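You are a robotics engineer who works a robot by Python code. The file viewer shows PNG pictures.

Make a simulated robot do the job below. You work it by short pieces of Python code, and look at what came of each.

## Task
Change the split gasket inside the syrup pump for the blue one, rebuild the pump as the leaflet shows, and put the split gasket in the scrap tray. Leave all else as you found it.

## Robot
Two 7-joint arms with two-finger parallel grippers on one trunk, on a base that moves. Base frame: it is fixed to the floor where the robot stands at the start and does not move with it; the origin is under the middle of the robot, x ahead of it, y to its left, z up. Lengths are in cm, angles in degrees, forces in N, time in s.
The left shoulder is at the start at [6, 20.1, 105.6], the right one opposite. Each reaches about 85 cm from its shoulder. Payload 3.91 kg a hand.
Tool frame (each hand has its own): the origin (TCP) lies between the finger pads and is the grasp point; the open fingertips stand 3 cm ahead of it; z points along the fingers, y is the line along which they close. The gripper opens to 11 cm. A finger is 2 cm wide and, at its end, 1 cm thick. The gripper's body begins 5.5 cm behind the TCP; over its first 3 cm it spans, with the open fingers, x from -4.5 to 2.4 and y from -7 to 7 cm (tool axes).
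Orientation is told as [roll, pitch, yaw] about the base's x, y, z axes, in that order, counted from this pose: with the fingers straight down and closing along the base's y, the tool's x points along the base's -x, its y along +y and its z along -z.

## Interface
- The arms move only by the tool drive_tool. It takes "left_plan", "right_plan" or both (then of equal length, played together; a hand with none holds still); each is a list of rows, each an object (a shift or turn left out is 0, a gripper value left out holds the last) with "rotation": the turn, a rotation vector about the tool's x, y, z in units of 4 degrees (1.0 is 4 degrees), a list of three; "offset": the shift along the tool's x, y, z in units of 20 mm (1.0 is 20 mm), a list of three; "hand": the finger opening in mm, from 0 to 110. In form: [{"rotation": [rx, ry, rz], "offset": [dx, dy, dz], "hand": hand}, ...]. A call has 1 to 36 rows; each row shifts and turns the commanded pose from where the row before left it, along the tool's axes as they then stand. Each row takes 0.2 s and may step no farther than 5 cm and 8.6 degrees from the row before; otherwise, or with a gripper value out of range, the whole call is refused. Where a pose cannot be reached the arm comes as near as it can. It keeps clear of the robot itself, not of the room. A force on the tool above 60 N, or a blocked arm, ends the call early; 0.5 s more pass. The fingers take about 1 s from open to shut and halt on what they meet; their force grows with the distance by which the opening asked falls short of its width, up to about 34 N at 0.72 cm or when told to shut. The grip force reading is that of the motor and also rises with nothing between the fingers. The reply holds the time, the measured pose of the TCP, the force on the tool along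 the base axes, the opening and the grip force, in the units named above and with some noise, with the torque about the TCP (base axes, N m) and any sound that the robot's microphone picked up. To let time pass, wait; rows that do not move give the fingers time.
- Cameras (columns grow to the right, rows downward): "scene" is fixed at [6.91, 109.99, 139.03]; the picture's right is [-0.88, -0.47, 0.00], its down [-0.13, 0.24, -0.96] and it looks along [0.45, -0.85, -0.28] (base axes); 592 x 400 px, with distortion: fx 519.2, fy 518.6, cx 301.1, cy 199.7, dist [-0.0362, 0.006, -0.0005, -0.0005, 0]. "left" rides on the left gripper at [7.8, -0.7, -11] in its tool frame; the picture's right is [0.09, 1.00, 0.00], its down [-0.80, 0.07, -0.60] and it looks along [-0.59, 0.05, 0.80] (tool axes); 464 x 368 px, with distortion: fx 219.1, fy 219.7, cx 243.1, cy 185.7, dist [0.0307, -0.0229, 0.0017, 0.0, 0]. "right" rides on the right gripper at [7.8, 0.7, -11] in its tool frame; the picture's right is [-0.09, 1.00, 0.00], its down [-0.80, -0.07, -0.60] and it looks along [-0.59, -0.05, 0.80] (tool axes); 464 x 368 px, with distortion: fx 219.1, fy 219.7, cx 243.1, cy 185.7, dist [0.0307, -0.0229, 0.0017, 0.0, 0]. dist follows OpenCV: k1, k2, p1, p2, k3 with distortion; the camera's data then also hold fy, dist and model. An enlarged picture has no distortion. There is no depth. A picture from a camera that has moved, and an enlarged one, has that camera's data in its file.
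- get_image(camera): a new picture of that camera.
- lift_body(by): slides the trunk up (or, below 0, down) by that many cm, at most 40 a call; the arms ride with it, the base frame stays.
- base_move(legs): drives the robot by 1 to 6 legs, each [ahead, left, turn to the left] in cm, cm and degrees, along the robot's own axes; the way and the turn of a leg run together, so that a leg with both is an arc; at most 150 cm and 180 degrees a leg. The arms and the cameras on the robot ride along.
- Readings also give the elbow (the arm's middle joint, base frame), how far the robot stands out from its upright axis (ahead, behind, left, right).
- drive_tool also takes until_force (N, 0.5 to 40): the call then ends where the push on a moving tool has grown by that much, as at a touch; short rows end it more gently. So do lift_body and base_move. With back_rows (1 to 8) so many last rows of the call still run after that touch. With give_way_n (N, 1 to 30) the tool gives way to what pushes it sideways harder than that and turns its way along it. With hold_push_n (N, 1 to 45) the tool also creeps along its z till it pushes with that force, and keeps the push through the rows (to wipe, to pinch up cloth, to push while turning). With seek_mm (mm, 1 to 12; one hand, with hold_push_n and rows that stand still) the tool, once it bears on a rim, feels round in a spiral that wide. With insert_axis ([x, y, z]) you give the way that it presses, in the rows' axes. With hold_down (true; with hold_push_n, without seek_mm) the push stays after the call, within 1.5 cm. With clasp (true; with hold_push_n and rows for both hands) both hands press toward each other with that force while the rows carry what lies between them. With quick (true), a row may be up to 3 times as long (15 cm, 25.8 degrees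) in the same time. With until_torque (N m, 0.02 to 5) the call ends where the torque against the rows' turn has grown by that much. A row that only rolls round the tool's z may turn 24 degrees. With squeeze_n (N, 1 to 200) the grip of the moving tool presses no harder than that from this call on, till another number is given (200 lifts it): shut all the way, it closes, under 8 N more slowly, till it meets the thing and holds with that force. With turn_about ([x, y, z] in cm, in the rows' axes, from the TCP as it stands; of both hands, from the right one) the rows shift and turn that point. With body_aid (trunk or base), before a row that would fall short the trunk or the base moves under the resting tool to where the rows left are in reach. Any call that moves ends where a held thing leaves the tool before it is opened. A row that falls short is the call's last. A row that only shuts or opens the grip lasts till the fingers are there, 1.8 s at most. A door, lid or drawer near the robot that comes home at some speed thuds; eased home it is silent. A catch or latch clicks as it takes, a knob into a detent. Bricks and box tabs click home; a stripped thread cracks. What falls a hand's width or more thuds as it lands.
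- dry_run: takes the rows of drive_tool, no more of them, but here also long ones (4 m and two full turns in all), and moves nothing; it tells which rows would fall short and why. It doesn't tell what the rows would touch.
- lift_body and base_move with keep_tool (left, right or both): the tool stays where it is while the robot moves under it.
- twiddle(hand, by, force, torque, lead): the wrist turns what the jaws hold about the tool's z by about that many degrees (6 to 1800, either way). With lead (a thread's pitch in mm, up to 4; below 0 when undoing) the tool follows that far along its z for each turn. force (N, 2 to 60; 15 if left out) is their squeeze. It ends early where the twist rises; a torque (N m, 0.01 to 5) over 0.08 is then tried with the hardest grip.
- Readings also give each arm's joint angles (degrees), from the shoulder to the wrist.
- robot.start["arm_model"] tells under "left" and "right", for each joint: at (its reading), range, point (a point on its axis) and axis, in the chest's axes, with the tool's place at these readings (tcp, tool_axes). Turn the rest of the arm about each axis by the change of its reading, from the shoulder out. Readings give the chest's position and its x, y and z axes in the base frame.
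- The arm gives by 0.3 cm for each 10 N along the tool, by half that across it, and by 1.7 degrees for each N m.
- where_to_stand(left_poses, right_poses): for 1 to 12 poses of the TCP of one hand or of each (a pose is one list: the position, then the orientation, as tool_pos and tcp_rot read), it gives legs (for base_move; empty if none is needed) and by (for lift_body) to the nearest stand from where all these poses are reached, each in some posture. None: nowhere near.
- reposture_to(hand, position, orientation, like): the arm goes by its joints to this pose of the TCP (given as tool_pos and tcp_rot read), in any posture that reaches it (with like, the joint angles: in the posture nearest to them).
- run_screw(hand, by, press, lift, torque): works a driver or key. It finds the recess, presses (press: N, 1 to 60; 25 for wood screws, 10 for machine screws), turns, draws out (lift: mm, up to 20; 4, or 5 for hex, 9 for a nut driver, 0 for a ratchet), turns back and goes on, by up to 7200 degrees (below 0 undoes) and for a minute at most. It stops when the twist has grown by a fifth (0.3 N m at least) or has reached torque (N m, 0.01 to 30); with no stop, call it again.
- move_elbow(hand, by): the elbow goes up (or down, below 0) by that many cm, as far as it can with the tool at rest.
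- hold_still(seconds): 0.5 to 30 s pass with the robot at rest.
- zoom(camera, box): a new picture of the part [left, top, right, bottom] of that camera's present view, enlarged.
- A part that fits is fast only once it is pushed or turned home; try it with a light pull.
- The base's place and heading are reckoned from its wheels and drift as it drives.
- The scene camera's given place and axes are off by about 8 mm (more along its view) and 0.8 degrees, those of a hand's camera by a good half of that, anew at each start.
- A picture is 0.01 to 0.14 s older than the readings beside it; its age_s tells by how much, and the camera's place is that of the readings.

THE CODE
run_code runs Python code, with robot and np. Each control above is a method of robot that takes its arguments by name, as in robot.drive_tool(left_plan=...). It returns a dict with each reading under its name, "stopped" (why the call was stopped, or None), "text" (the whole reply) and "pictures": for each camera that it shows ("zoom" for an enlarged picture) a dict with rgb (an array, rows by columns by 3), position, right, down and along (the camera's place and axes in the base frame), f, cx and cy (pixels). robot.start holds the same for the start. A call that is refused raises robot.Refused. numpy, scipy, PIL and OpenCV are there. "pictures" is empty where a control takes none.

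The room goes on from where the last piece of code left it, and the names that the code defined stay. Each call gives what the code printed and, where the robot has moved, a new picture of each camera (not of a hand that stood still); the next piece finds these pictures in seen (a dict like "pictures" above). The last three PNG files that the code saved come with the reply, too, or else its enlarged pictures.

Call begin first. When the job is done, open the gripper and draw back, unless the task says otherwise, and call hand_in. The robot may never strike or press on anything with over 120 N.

Request:
begin()

```text
The code runs in /workdir/runs/start0.
time_s: 0.0
left_tool_pos: [30.37, 5.82, 121.48]
left_tcp_rot: [-0.1, 0.1, 0.0]
left_force: [-1.3, 0.3, -0.9]
left_wrist_torque: [0.04, 0.0, -0.05]
left_width: 11.0
left_finger_force: 0.1
left_joint angles: [-49.0, 7.6, -2.4, 90.0, -13.4, 97.0, 46.6]
left_elbow: [8.96, 28.31, 138.36]
right_tool_pos: [36.23, -25.96, 121.6]
right_tcp_rot: [-0.1, 0.0, -0.1]
right_force: [0.9, 0.1, -0.2]
right_wrist_torque: [0.02, -0.04, -0.01]
right_width: 10.97
right_finger_force: 0.1
right_joint angles: [7.7, -0.5, 20.7, 85.9, -19.6, 98.6, 10.8]
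right_elbow: [5.77, -31.76, 137.59]
trunk travel left (down, up): [-50.0, 9.0]
robot x, y, heading: [-0.15, -0.17, -0.2]
stands out: [40.7, 28.7, 36.0, 38.5]
chest position: [0.15, -0.02, 105.61]
chest axes: [[1.0, 0.0, -0.001], [0.0, 1.0, 0.0004], [0.001, -0.0004, 1.0]]
at 0 s; pictures: scene, right, left
```

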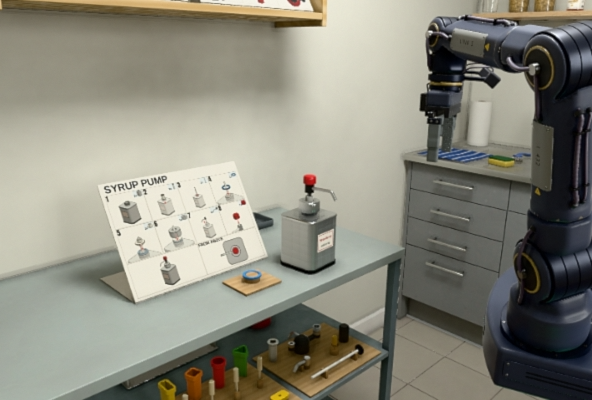

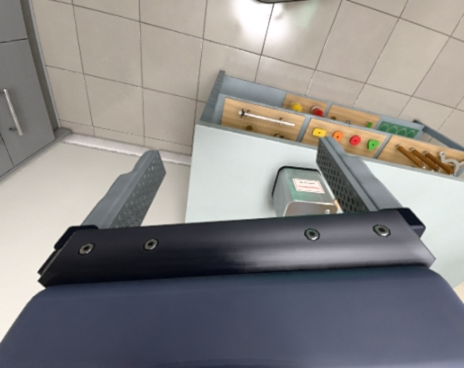

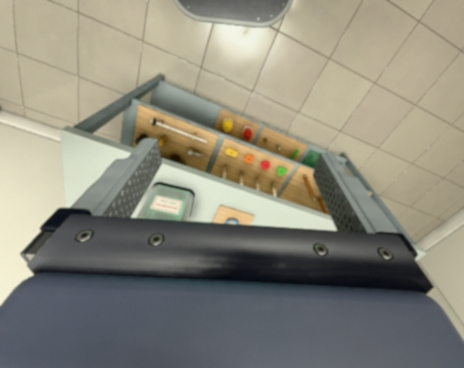

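```python
from PIL import Image
import cv2
def save(p,name):
    Image.fromarray(p['rgb']).save(name)
print(robot.start.keys())
print(robot.start['arm_model'])
r=robot.zoom(camera='scene',box=[90,150,280,310]); save(r['pictures']['zoom'],'a.png'); print(r['text']); print({k:v for k,v in r['pictures']['zoom'].items() if k!='rgb'}, r['pictures']['zoom']['rgb'].shape)
r=robot.zoom(camera='scene',box=[210,160,360,300]); save(r['pictures']['zoom'],'b.png')
```

```text
dict_keys(['stopped', 'text', 'time_s', 'left_tool_pos', 'left_tcp_rot', 'left_force', 'left_wrist_torque', 'left_width', 'left_finger_force', 'left_joint angles', 'left_elbow', 'right_tool_pos', 'right_tcp_rot', 'right_force', 'right_wrist_torque', 'right_width', 'right_finger_force', 'right_joint angles', 'right_elbow', 'trunk travel left (down, up)', 'robot x, y, heading', 'stands out', 'chest position', 'chest axes', 'pictures', 'arm_model'])
{'left': {'at': [-48.96, 7.57, -2.39, 90.03, -13.43, 97.03, 46.61], 'range': [[-129.0, 129.0], [-84.0, 118.0], [-147.0, 147.0], [2.0, 152.0], [-164.0, 164.0], [-115.0, 115.0], [-172.0, 172.0]], 'point': [[5.91, 14.66, -15.1], [5.89, 20.18, 0.02], [6.76, 22.68, 9.81], [8.78, 28.53, 32.65], [15.59, 21.33, 33.88], [30.05, 6.02, 36.5], [30.06, 6.02, 29.5]], 'axis': [[-0.001, 0.3433, 0.9393], [0.7544, 0.6168, -0.2246], [-0.0855, -0.2469, -0.9653], [0.7267, 0.6473, -0.23], [-0.6816, 0.7212, -0.1235], [0.7268, 0.6869, 0.0004], [-0.001, 0.0005, 1.0]], 'slides': [False, False, False, False, False, False, False], 'tcp': [30.07, 6.01, 16.0], 'tool_axes': [[-1.0, 0.0001, -0.001], [0.0001, 1.0, -0.0005], [0.001, -0.0005, -1.0]]}, 'right': {'at': [7.73, -0.46, 20.68, 85.88, -19.62, 98.59, 10.79], 'range': [[-129.0, 129.0], [-84.0, 118.0], [-147.0, 147.0], [2.0, 152.0], [-164.0, 164.0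], [-115.0, 115.0], [-172.0, 172.0]], 'point': [[5.91, -14.59, -15.08], [5.89, -20.1, 0.04], [5.8, -23.56, 9.57], [5.59, -31.64, 31.8], [15.29, -29.82, 33.32], [35.9, -25.94, 36.55], [35.92, -25.94, 29.55]], 'axis': [[0.001, 0.3425, -0.9395], [0.1341, 0.931, 0.3396], [-0.0089, -0.3415, 0.9398], [-0.2244, 0.9166, 0.3309], [0.9713, 0.1828, 0.1521], [-0.1848, 0.9828, -0.0011], [0.0028, -0.0006, -1.0]], 'slides': [False, False, False, False, False, False, False], 'tcp': [35.95, -25.95, 16.05], 'tool_axes': [[-1.0, 0.0024, -0.0028], [0.0024, 1.0, -0.0006], [0.0028, -0.0006, -1.0]]}}
2.47 times; it has an f, cx and cy of its own
{'position': array([  6.91, 109.99, 139.03]), 'right': array([-0.8811, -0.473 ,  0.    ]), 'down': array([-0.1315,  0.2449, -0.9606]), 'along': array([ 0.4544, -0.8463, -0.2779]), 'f': 1284.5, 'cx': 585.0, 'cy': 123.5, 'age_s': 0.04} (399, 592, 3)
at 0 s; pictures: a.png, b.png
```

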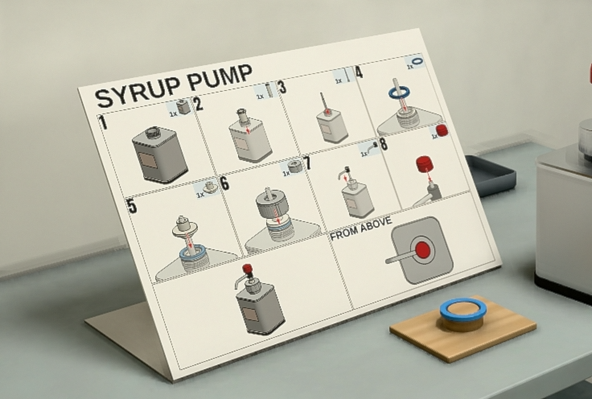

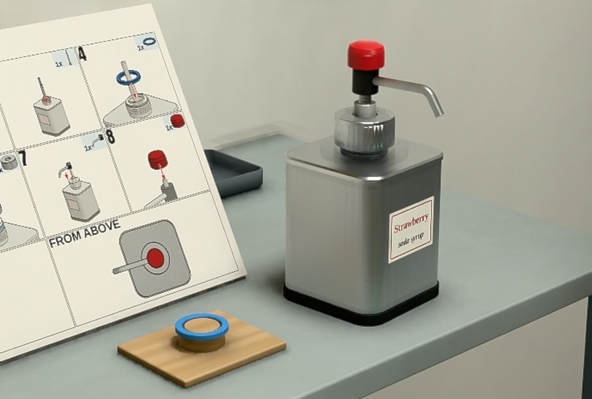

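```python
def z(cam,box,name,scale=1):
    r=robot.zoom(camera=cam,box=box); p=r['pictures']['zoom']
    im=Image.fromarray(p['rgb'])
    if scale!=1: im=im.resize((int(im.width*scale),int(im.height*scale)),Image.LANCZOS)
    im.save(name); return p
z('scene',[100,178,180,238],'a.png',1.8)
z('scene',[170,165,250,225],'b.png',1.8)
z('scene',[110,215,195,275],'c.png',1.8)
```

```text
at 0 s; pictures: a.png, b.png, c.png
```

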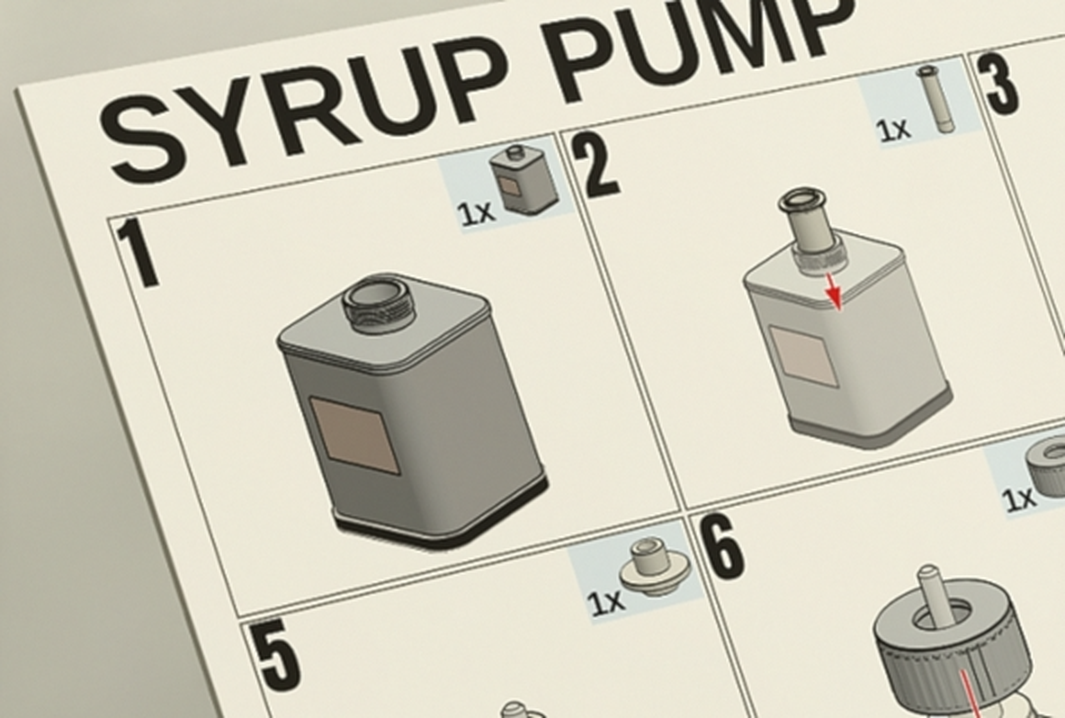

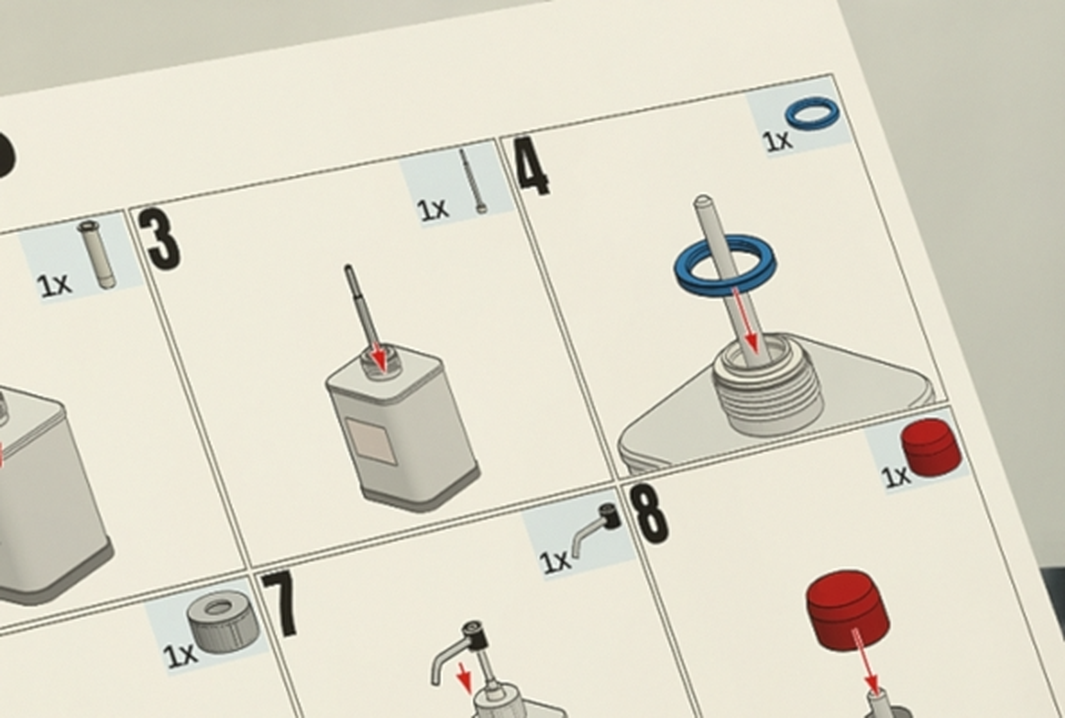

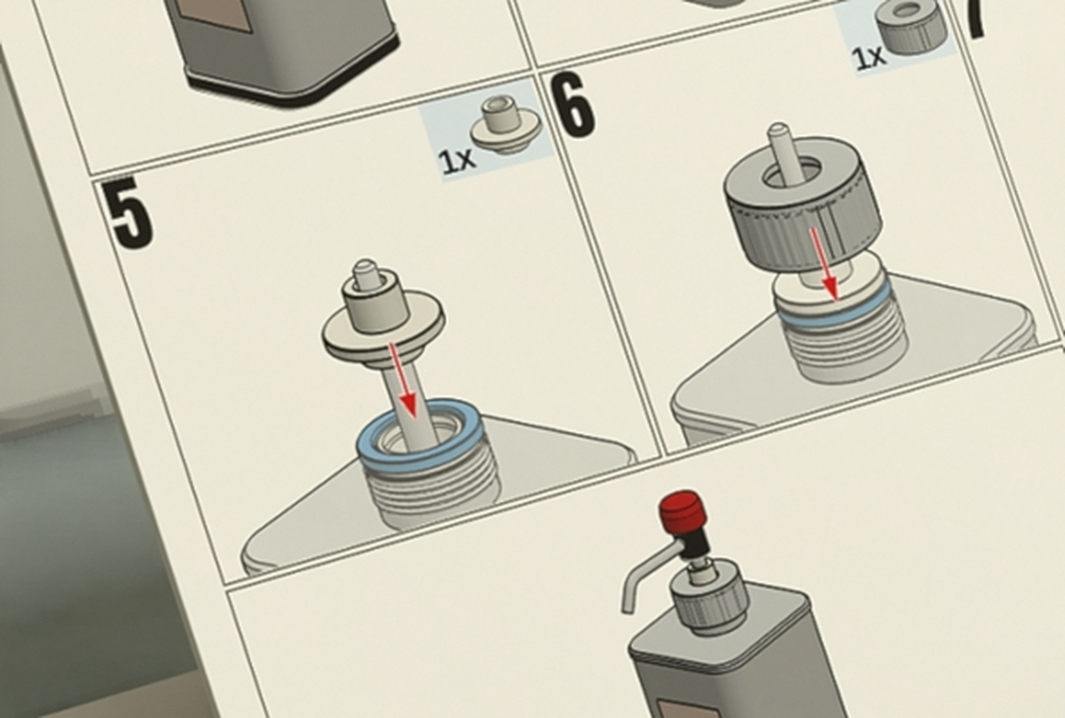

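```python
z('scene',[180,200,270,275],'a.png',1.8)
z('scene',[270,165,350,225],'b.png',1.8)
z('scene',[140,300,400,400],'c.png',1.8)
```

```text
at 0 s; pictures: a.png, b.png, c.png
```

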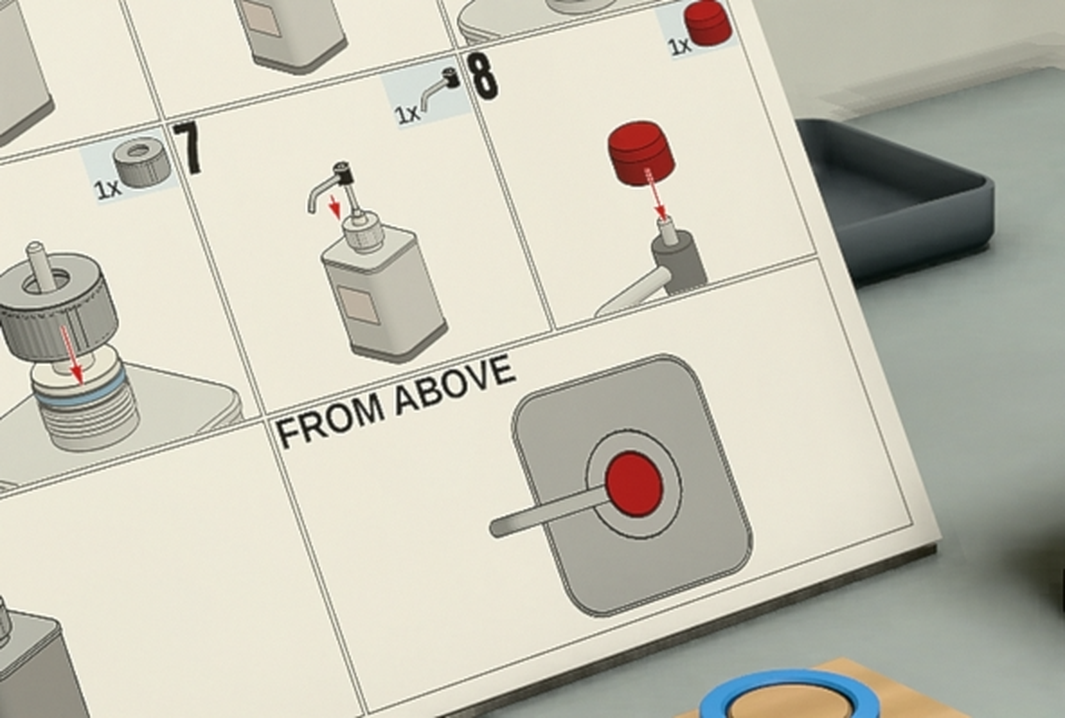

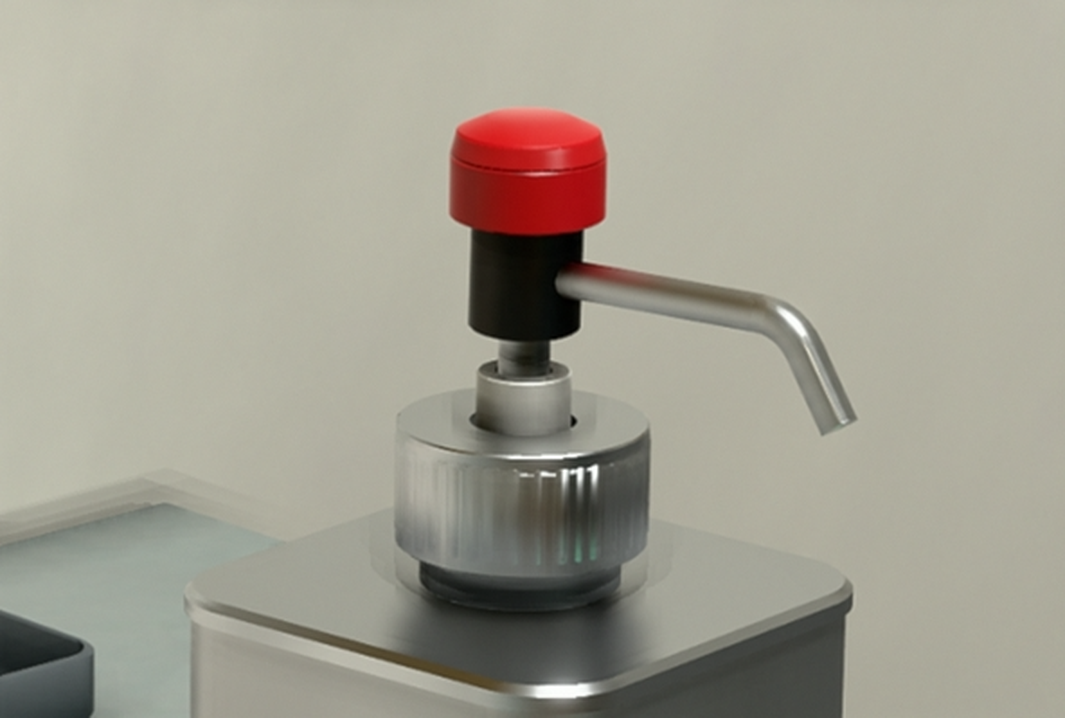

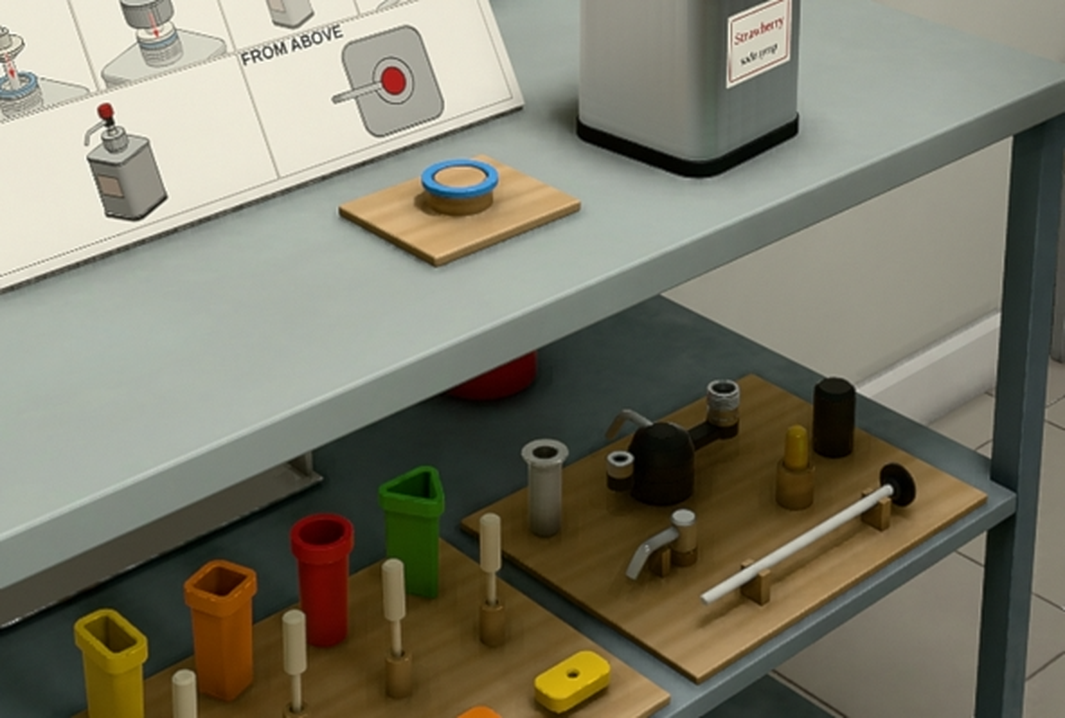

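```python
from scipy.spatial.transform import Rotation as Rot
for c in robot.start['pictures']:
    print(c,{k:v for k,v in robot.start['pictures'][c].items() if k!='rgb'})
def ray(p,u,v):
    f=p['f']; fy=p.get('fy',f)
    if 'dist' in p and p['dist'] is not None:
        K=np.array([[f,0,p['cx']],[0,fy,p['cy']],[0,0,1.]])
        x,y=cv2.undistortPoints(np.array([[[u,v]]],float),K,np.array(p['dist'],float))[0,0]
    else:
        x=(u-p['cx'])/f; y=(v-p['cy'])/fy
    d=np.array(p['along'])+x*np.array(p['right'])+y*np.array(p['down'])
    return np.array(p['position'],float), d/np.linalg.norm(d)
def proj(p,X):
    d=np.array(X,float)-np.array(p['position'])
    c=np.array([d@p['right'],d@p['down'],d@p['along']])
    f=p['f']; fy=p.get('fy',f)
    K=np.array([[f,0,p['cx']],[0,fy,p['cy']],[0,0,1.]])
    D=np.array(p['dist'],float) if 'dist' in p and p['dist'] is not None else np.zeros(5)
    return cv2.projectPoints(c[None],np.zeros(3),np.zeros(3),K,D)[0][0,0]
def tri(rays):
    A=np.zeros((3,3)); b=np.zeros(3)
    for o,d in rays:
        M=np.eye(3)-np.outer(d,d); A+=M; b+=M@o
    X=np.linalg.solve(A,b)
    return X,[round(float(np.linalg.norm(np.cross(X-o,d))),2) for o,d in rays]
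def onz(p,u,v,zz):
    o,d=ray(p,u,v); return o+d*(zz-o[2])/d[2]
pa=z('right',[230,140,390,240],'a.png',1.8)
pb=z('left',[120,160,280,260],'b.png',1.8)
pc=z('scene',[210,160,410,300],'c.png',1.8)
print(pa['rgb'].shape,pb['rgb'].shape,pc['rgb'].shape)
```

```text
scene {'position': array([  6.91, 109.99, 139.03]), 'right': array([-0.8811, -0.473 ,  0.    ]), 'down': array([-0.1315,  0.2449, -0.9606]), 'along': array([ 0.4544, -0.8463, -0.2779]), 'f': 519.2, 'cx': 301.1, 'cy': 199.7, 'fy': 518.6, 'dist': array([-0.0362,  0.006 , -0.0005, -0.0005,  0.    ]), 'model': 'radial', 'age_s': 0.04}
right {'position': array([ 28.54, -25.4 , 132.42]), 'right': array([8.980e-02, 9.959e-01, 8.000e-04]), 'down': array([ 0.7995, -0.0726,  0.5962]), 'along': array([ 0.5938, -0.0529, -0.8028]), 'f': 219.1, 'cx': 243.1, 'cy': 185.7, 'fy': 219.7, 'dist': array([ 0.0307, -0.0229,  0.0017,  0.    ,  0.    ]), 'model': 'radial', 'age_s': 0.027}
left {'position': array([ 22.62,   5.19, 132.63]), 'right': array([-0.087 ,  0.9962,  0.001 ]), 'down': array([0.8015, 0.0694, 0.5939]), 'along': array([ 0.5916,  0.0525, -0.8045]), 'f': 219.1, 'cx': 243.1, 'cy': 185.7, 'fy': 219.7, 'dist': array([ 0.0307, -0.0229,  0.0017,  0.    ,  0.    ]), 'model': 'radial', 'age_s': 0.016}
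(374, 464, 3) (374, 464, 3) (399, 592, 3)
at 0 s; pictures: a.png, b.png, c.png
```

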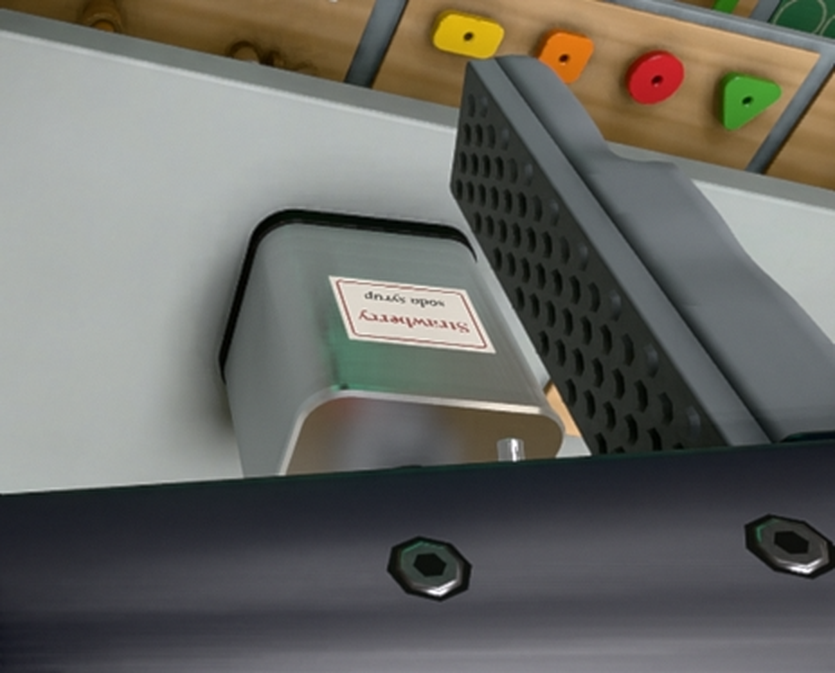

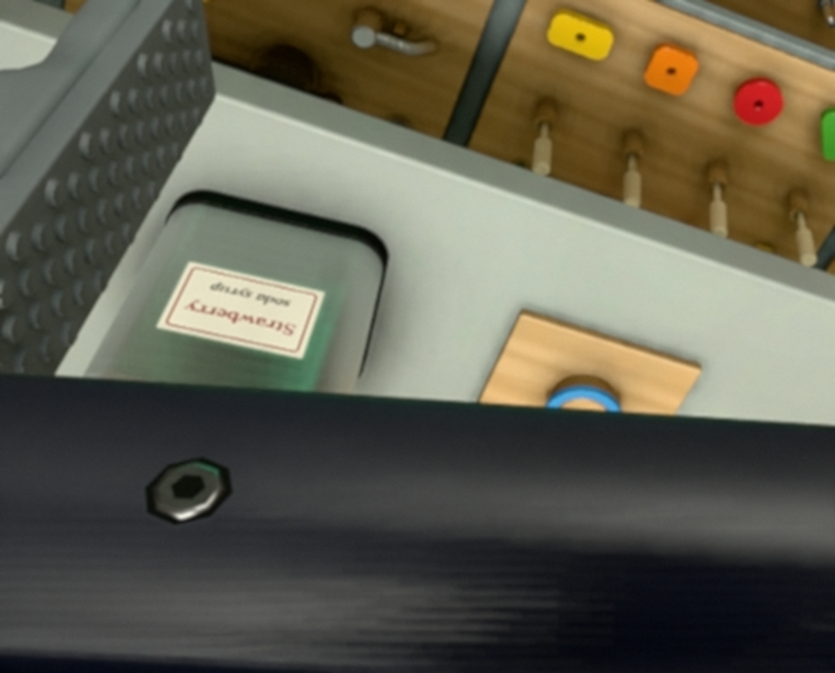

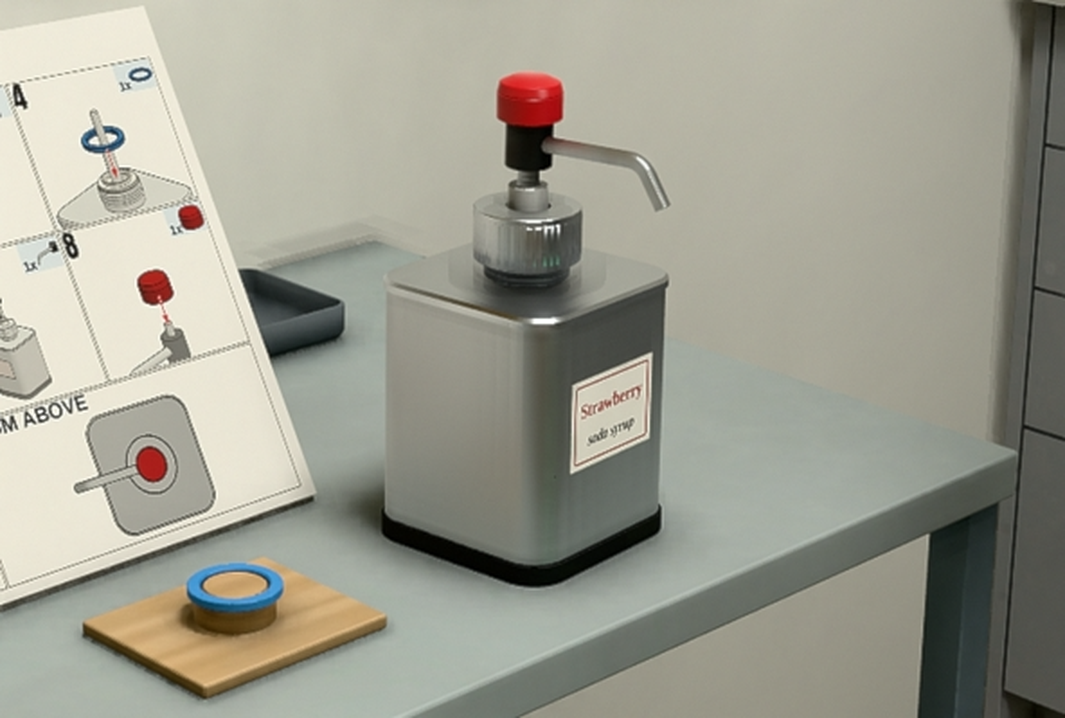

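```python
s=1.8
def R_(p,u,v,s=1.8): return ray(p,(u+0.5)/s-0.5,(v+0.5)/s-0.5)
L={'tl':[(495,353),(304,360),(572,381)],'tr':[(349,339),(157,328),(652,351)],'bl':[(466,290),(325,290),(570,474)],'br':[(329,276),(188,263),(650,440)]}
for k,v in L.items():
    print(k,tri([R_(pa,*v[0]),R_(pb,*v[1]),R_(pc,*v[2])]), tri([R_(pa,*v[0]),R_(pb,*v[1])]))
print(tri([R_(pb,523,311),R_(pc,386,616)]))
print(tri([R_(pb,701,368),R_(pc,207,685)]))
print('spout tip',tri([R_(pa,511,440),R_(pc,662,207)]))
```

```text
tl (array([64.61016399, -8.29767531, 90.50230685]), [0.82, 0.17, 0.96]) (array([64.40481521, -8.32091745, 90.01919651]), [0.34, 0.34])
tr (array([ 63.16557441, -15.26650359,  90.3745963 ]), [0.74, 0.16, 0.9]) (array([ 62.7171187 , -15.30188743,  90.21060327]), [0.29, 0.29])
bl (array([64.58528742, -8.30237454, 85.28381149]), [0.72, 0.27, 0.99]) (array([64.20210889, -8.34927733, 84.97501784]), [0.23, 0.23])
br (array([ 63.16837742, -15.3008442 ,  85.22876785]), [0.75, 0.15, 0.88]) (array([ 62.6007514 , -15.33310569,  85.24982826]), [0.3, 0.3])
(array([70.16756861,  2.14349754, 80.30272469]), [0.68, 0.68])
(array([73.64820432, 13.46318212, 80.57740931]), [0.61, 0.61])
spout tip (array([ 60.99816149, -11.00881485, 100.01978859]), [0.74, 0.74])
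at 0 s; pictures: none, as the robot has not moved
```

```python
def O_(p,u,v,zz,s=1.8): return onz(p,(u+0.5)/s-0.5,(v+0.5)/s-0.5,zz).round(1)
print('edge',O_(pb,215,92,80),O_(pb,835,303,80),O_(pa,0,35,80),O_(pa,835,210,80))
print('corner',O_(pc,1015,455,80), 'far corner',O_(pc,380,243,80))
print('tray',O_(pc,343,332,80),O_(pc,272,354,80),O_(pc,250,270,82.5))
print('leaflet',O_(pc,313,500,80),O_(pc,0,606,80))
sc=robot.start['pictures']['scene']
print('leaflet left',onz(sc,135,304,80),onz(sc,100,280,80))
print('pump base',O_(pc,383,535,80),O_(pc,535,587,80),O_(pc,661,530,80))
R0=np.diag([-1.,1,-1])
def Rm(rpy): return Rot.from_euler('xyz',rpy,degrees=True).as_matrix()@R0
def rpy_of(R): return Rot.from_matrix(R@R0).as_euler('xyz',degrees=True)
last=dict(robot.start)
def upd(r):
    global last
    for k,v in r.items():
        if k!='pictures': last[k]=v
    return r
def pose(h): return np.array(last[h+'_tool_pos'],float),Rm(last[h+'_tcp_rot'])
def rows_to(p0,Ra,p1,Rb,step=3.0,astep=7.0,hand=None,n=None):
    rv=Rot.from_matrix(Ra.T@Rb).as_rotvec()
    d=np.array(p1,float)-p0
    if n is None: n=max(1,int(np.ceil(max(np.linalg.norm(d)/step,np.degrees(np.linalg.norm(rv))/astep))))
    rows=[];R=Ra.copy()
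    for i in range(n):
        row={'rotation':[float(x) for x in np.degrees(rv)/n/4],'offset':[float(x) for x in R.T@d/n/2]}
        if hand is not None: row['hand']=float(hand)
        rows.append(row); R=R@Rot.from_rotvec(rv/n).as_matrix()
    return rows
def st(h,r=None):
    r=r or last
    print(h,'t',r['time_s'],'pos',r[h+'_tool_pos'],'rot',r[h+'_tcp_rot'],'F',r[h+'_force'],'T',r[h+'_wrist_torque'],'w',r[h+'_width'],'g',r[h+'_finger_force'],'stop:',r.get('stopped'))
    for l in r.get('text','').split('\n'):
        if any(w in l.lower() for w in ['sound','heard','short','click','thud']): print('   >>',l)
def drive(h,rows,quiet=False,**kw):
    r=upd(robot.drive_tool(**{h+'_plan':rows},**kw))
    if not quiet: st(h,r)
    return r
def go(h,p=None,rpy=None,step=3.0,astep=7.0,hand=None,quiet=False,**kw):
    p0,Ra=pose(h)
    p1=p0 if p is None else np.array(p,float)
    Rb=Ra if rpy is None else (Rm(rpy) if np.ndim(rpy)==1 else rpy)
    rows=rows_to(p0,Ra,p1,Rb,step,astep,hand)
    for i in range(0,len(rows),36):
        r=drive(h,rows[i:i+36],quiet=quiet,**kw)
        if r['stopped']: break
    return r
def dry(h,p,rpy):
    p0,Ra=pose(h)
    r=robot.dry_run(**{h+'_plan':rows_to(p0,Ra,np.array(p,float),Rm(rpy),5,8)}); print(r['text']); return r
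print(robot.where_to_stand(right_poses=[[70,-13,115,0,0,0],[70,-13,98,0,0,0],[73,8,84,0,0,0]])['text'])
```

```text
edge [ 55.5 -14.5  80. ] [67.3 20.9 80. ] [ 50.4 -30.7  80. ] [64.1 12.3 80. ]
corner [ 49.6 -36.8  80. ] far corner [105.5 -56.4  80. ]
tray [ 97.1 -37.2  80. ] [ 99. -31.  80.] [106.1 -39.4  82.5]
leaflet [ 83.1 -10.7  80. ] [90.   9.3 80. ]
leaflet left [95.80997303 29.37879818 80.        ] [114.19065446  23.86803814  80.        ]
pump base [77.  -8.3 80. ] [66.3 -6.1 80. ] [ 63.6 -16.3  80. ]
legs: [[22.5, 7.5, 0.0]]
by: 0.0
at 0 s; pictures: scene
```

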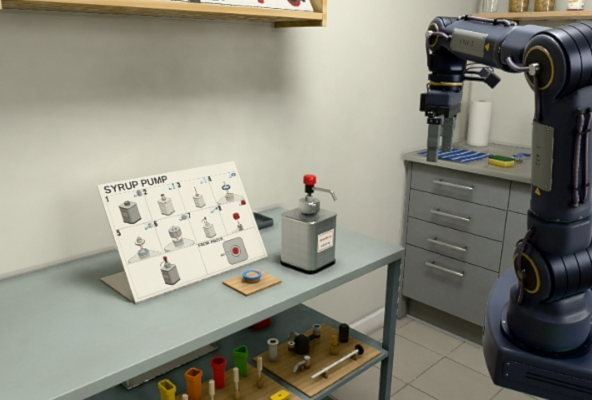

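```python
r=upd(robot.base_move(legs=[[0,0,-18.4],[19,14,0]])); print(r['text'])
```

```text
time_s: 3.1
left_tool_pos: [53.34, 3.86, 121.52]
left_tcp_rot: [0.0, 0.2, -18.2]
left_force: [1.1, 0.3, 0.3]
left_wrist_torque: [0.01, 0.0, 0.0]
left_width: 11.0
left_finger_force: 0.1
left_joint angles: [-48.9, 7.6, -2.4, 90.0, -13.4, 97.1, 46.6]
left_elbow: [40.33, 32.01, 138.16]
right_tool_pos: [49.08, -28.26, 121.42]
right_tcp_rot: [0.0, 0.1, -18.3]
right_force: [0.7, -0.1, 0.0]
right_wrist_torque: [-0.01, -0.06, -0.01]
right_width: 10.97
right_finger_force: 0.0
right_joint angles: [7.7, -0.4, 20.7, 85.8, -19.6, 98.7, 10.8]
right_elbow: [18.47, -24.32, 137.44]
trunk travel left (down, up): [-50.0, 9.0]
robot x, y, heading: [22.86, 7.92, -18.2]
stands out: [40.8, 28.7, 36.0, 38.5]
chest position: [22.89, 7.75, 105.62]
chest axes: [[0.9501, -0.312, -0.0013], [0.312, 0.9501, 0.0003], [0.0012, -0.0007, 1.0]]
at 3 s; pictures: scene, right, left
```

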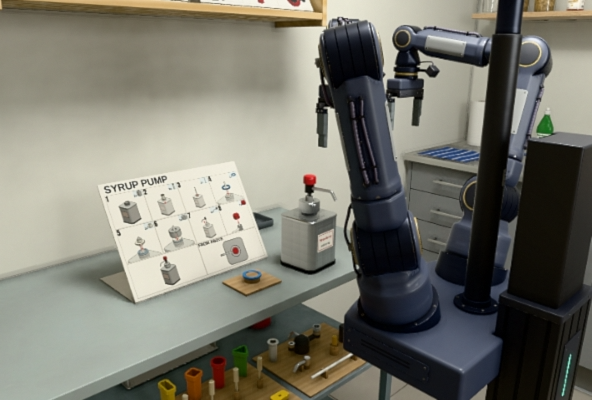

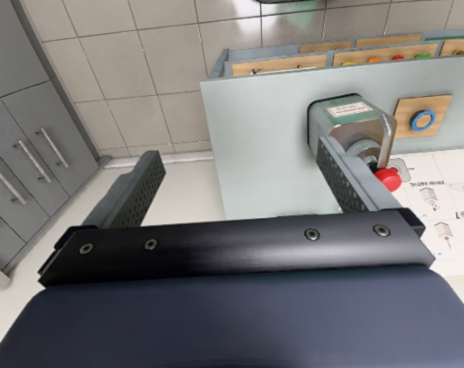

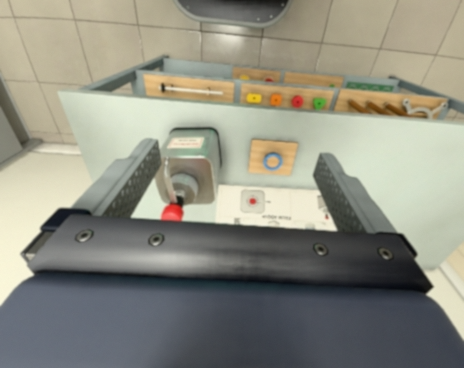

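```python
H=-18.3
N=np.array([np.cos(np.radians(H)),np.sin(np.radians(H)),0]); T=np.array([-N[1],N[0],0]); Z=np.array([0,0,1.])
def W(n,t,zz): return n*N+t*T+zz*Z
def TT(X): X=np.array(X); return np.array([X@N,X@T,X[2]]).round(2)
print(TT(pose('right')[0]),TT(pose('left')[0]))
views={}
views['l0']=z('left',[140,110,300,235],'a.png',1.8)
views['r0']=z('right',[290,80,450,205],'b.png',1.8)
r=go('right',W(72,-6,123),[0,-15,H])
```

```text
[ 55.47 -11.42 121.42] [ 49.43  20.41 121.52]
right t 5.4 pos [66.34, -28.46, 123.12] rot [0.2, -15.3, -18.3] F [-0.8, 0.4, 0.5] T [-0.02, 0.02, 0.02] w 10.97 g 0.0 stop: None
at 5 s; pictures: scene, right, a.png, b.png
```

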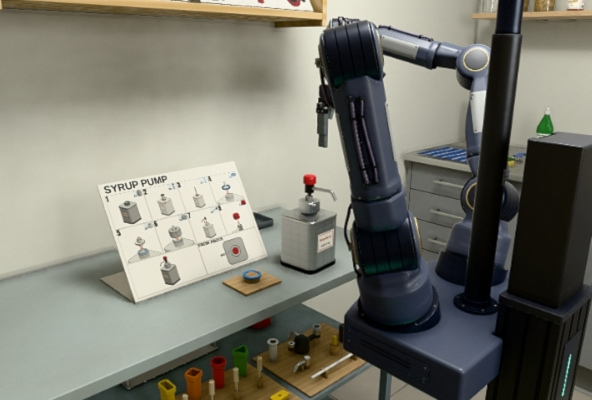

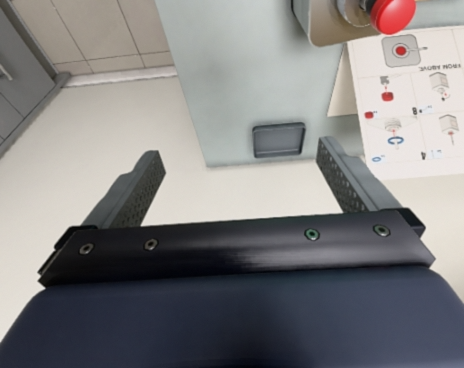

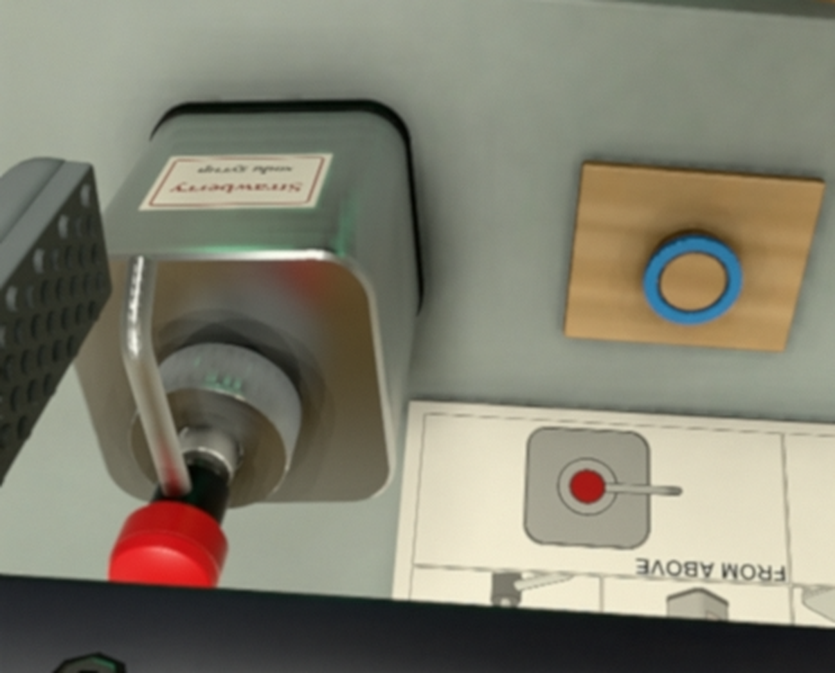

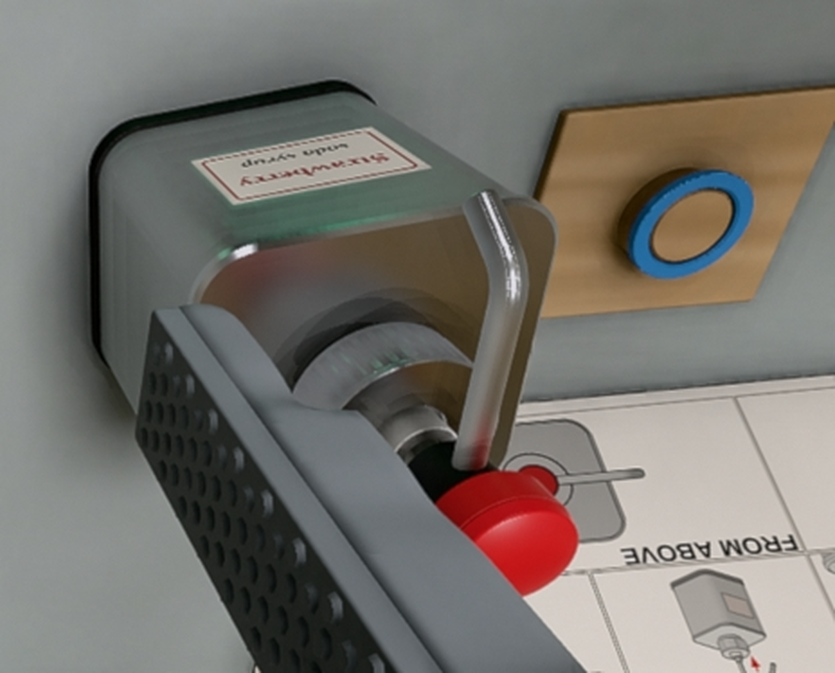

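```python
views['tray']=z('right',[230,100,330,180],'a.png',1.8)
views['leaf']=z('right',[340,30,464,175],'b.png',1.8)
Image.open('b.png').rotate(180).save('b.png')
r=go('right',W(58,-6,123),[0,0,H])
r=go('right',W(58,3,120),[0,0,H])
```

```text
right t 6.8 pos [52.98, -23.82, 123.25] rot [-0.1, -0.1, -18.3] F [0.0, -0.2, 0.1] T [0.01, -0.02, 0.0] w 10.97 g 0.2 stop: None
right t 8.1 pos [56.05, -15.11, 119.95] rot [-0.2, 0.1, -18.3] F [0.5, -0.8, 0.2] T [-0.05, -0.01, 0.02] w 10.97 g 0.0 stop: None
at 8 s; pictures: scene, right, a.png, b.png
```

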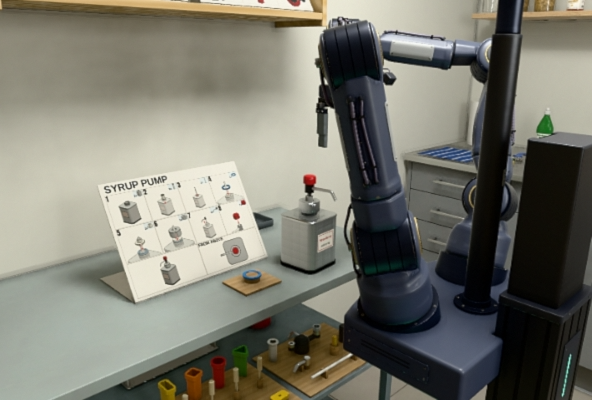

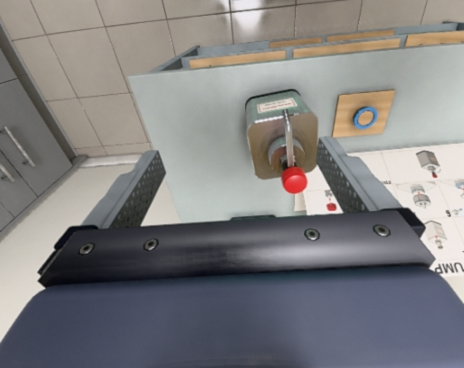

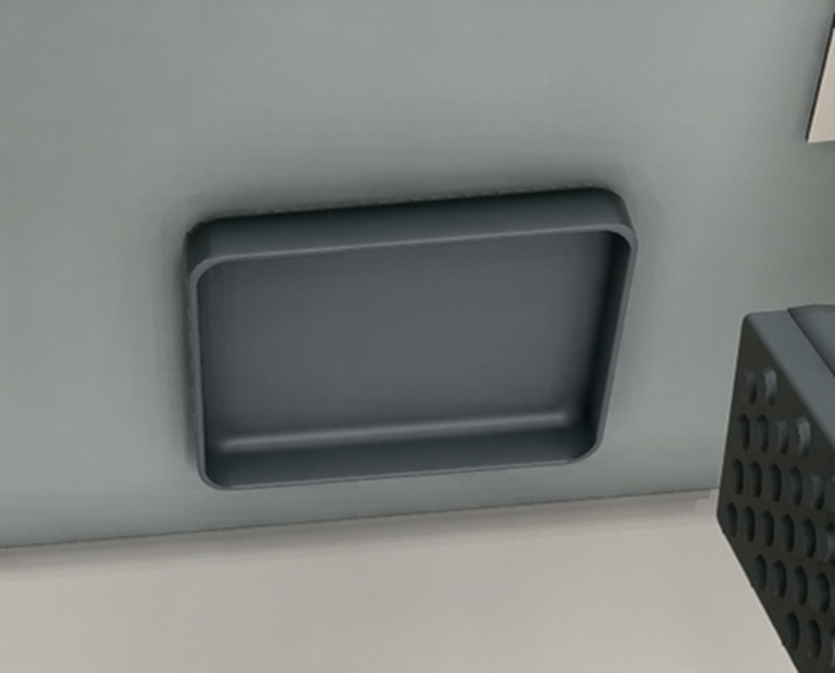

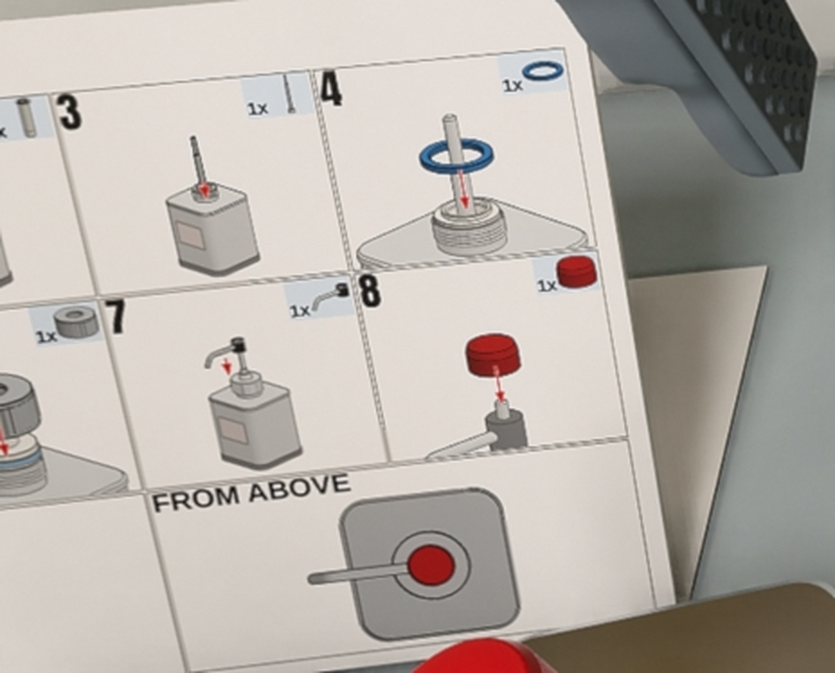

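```python
go('left',W(52,38,125),[0,0,H])
def zat(cam,X,half,name=None,scale=1.8,p=None):
    if p is None: p=robot.get_image(camera=cam)['pictures'][cam]
    u,v=proj(p,X); Wd,Hd=p['rgb'].shape[1],p['rgb'].shape[0]
    hw=half; hh=half*Hd/Wd
    u=min(max(u,hw),Wd-hw); v=min(max(v,hh),Hd-hh)
    r=robot.zoom(camera=cam,box=[float(u-hw),float(v-hh),float(u+hw),float(v+hh)]); q=r['pictures']['zoom']
    if name:
        im=Image.fromarray(q['rgb']); im.resize((int(im.width*scale),int(im.height*scale)),Image.LANCZOS).save(name)
    return q
r=robot.get_image(camera='right'); print(r['text']); p=r['pictures']['right']
print(TT(onz(p,365,118,82.3)),TT(onz(p,294,180,107)))
q1=zat('right',onz(p,365,118,82.3),40,'a.png',p=p)
q2=zat('right',onz(p,287,150,100),65,'b.png',p=p)
print({k:v for k,v in q1.items() if k!='rgb'})
```

```text
left t 10.6 pos [61.34, 19.88, 124.9] rot [0.0, 0.1, -18.2] F [-0.2, -0.5, 0.6] T [0.01, 0.01, 0.01] w 11.0 g 0.0 stop: None
taken
[69.72 29.5  82.3 ] [ 67.54   9.22 107.  ]
{'position': array([ 49.03, -12.04, 130.88]), 'right': array([ 0.3952,  0.9186, -0.001 ]), 'down': array([ 0.7392, -0.3173,  0.594 ]), 'along': array([ 0.5453, -0.2356, -0.8044]), 'f': 1284.6, 'cx': -477.1, 'cy': 580.8, 'age_s': 0.028}
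at 11 s; pictures: scene, left, a.png, b.png
```

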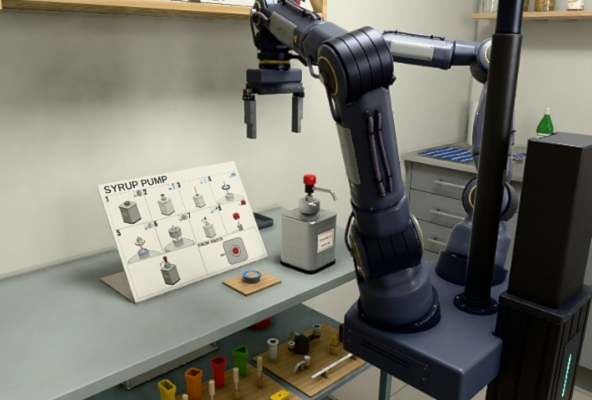

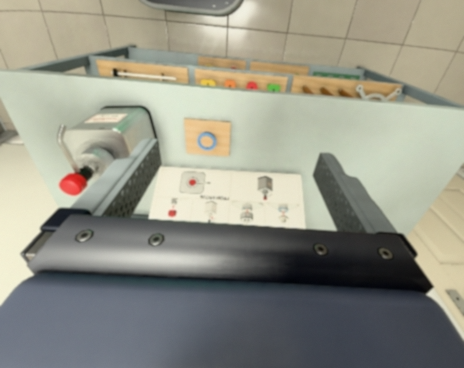

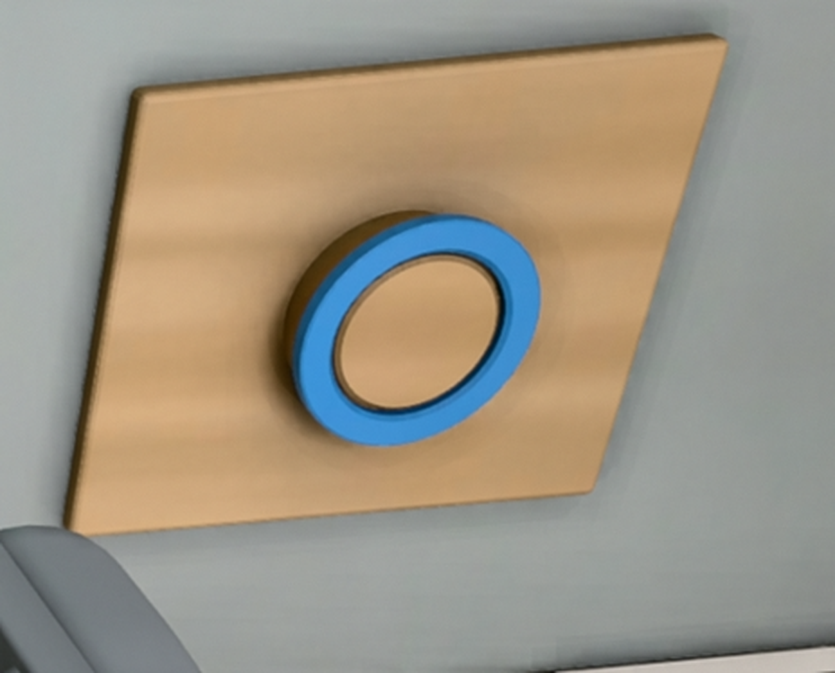

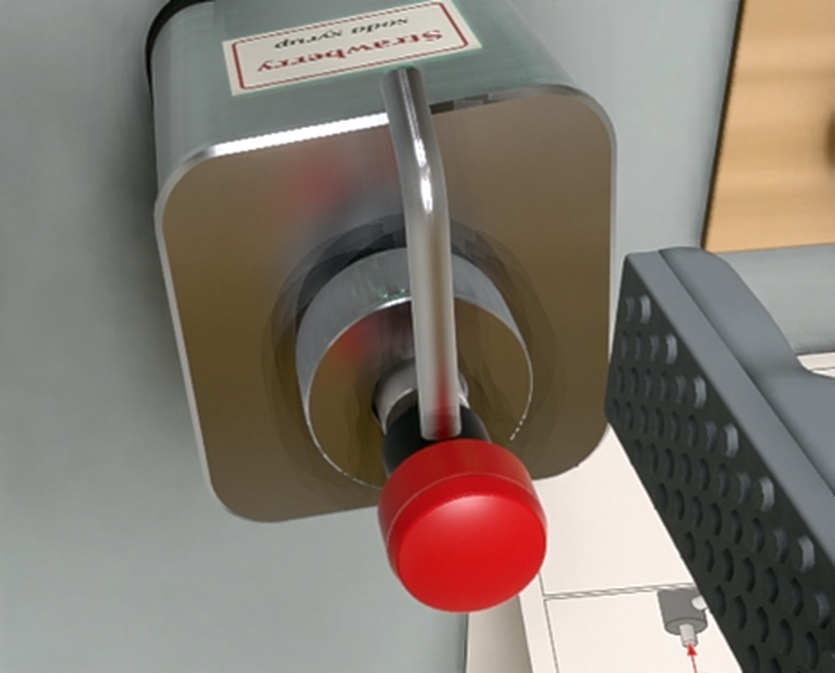

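```python
go('left',W(45,50,125),[0,0,H],quiet=True)
G0=W(69.7,29.5,82.3); K0=W(68.5,9.4,106)
cal=[]
def grab():
    r=upd(robot.hold_still(seconds=0.5))
    p=robot.get_image(camera='right')['pictures']['right']
    e={'pose':pose('right'),'full':p,'g':zat('right',G0,42,p=p),'k':zat('right',K0-3*Z,60,p=p)}
    cal.append(e); return e
grab()
for (n,t,zz,rpy) in [(66,17,120,[0,0,H]),(68,21,118,[0,0,H-35]),(70,6,120,[0,0,H+45]),(73,4,120,[0,0,H+85]),(58,14,116,[0,-22,H+10])]:
    r=go('right',W(n,t,zz),rpy); grab()
def sheet(ims,name,cols=3,scale=1):
    h,w=ims[0].shape[:2]; rows=(len(ims)+cols-1)//cols
    S=np.zeros((rows*h,cols*w,3),np.uint8)
    for i,m in enumerate(ims): S[(i//cols)*h:(i//cols)*h+m.shape[0],(i%cols)*w:(i%cols)*w+m.shape[1]]=m[:h,:w]
    im=Image.fromarray(S)
    if scale!=1: im=im.resize((int(im.width*scale),int(im.height*scale)),Image.LANCZOS)
    im.save(name)
sheet([e['g']['rgb'] for e in cal],'a.png'); sheet([e['k']['rgb'] for e in cal],'b.png'); sheet([e['full']['rgb'] for e in cal],'c.png')
```

```text
right t 15.0 pos [68.08, -4.64, 119.9] rot [-0.1, 0.0, -18.3] F [-0.6, -1.0, 0.5] T [0.01, 0.05, 0.02] w 10.97 g 0.1 stop: None
right t 17.0 pos [71.28, -1.5, 117.94] rot [-0.2, 0.5, -53.7] F [-0.1, -0.3, 0.4] T [0.01, 0.02, 0.01] w 10.97 g 0.1 stop: None
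right t 20.5 pos [68.28, -16.28, 120.04] rot [-0.1, -0.2, 26.9] F [-0.7, 0.1, -0.6] T [0.0, 0.02, -0.01] w 10.97 g 0.1 stop: None
right t 22.7 pos [70.66, -18.92, 119.98] rot [-0.2, 0.2, 66.9] F [-0.4, -0.6, 0.0] T [0.0, -0.01, 0.02] w 10.97 g 0.1 stop: None
right t 26.0 pos [59.32, -4.87, 115.97] rot [0.4, -22.1, -8.5] F [-0.5, 0.1, 0.6] T [-0.01, -0.01, -0.01] w 10.97 g 0.0 stop: None
at 26 s; pictures: scene, right, left, a.png, b.png, c.png
```

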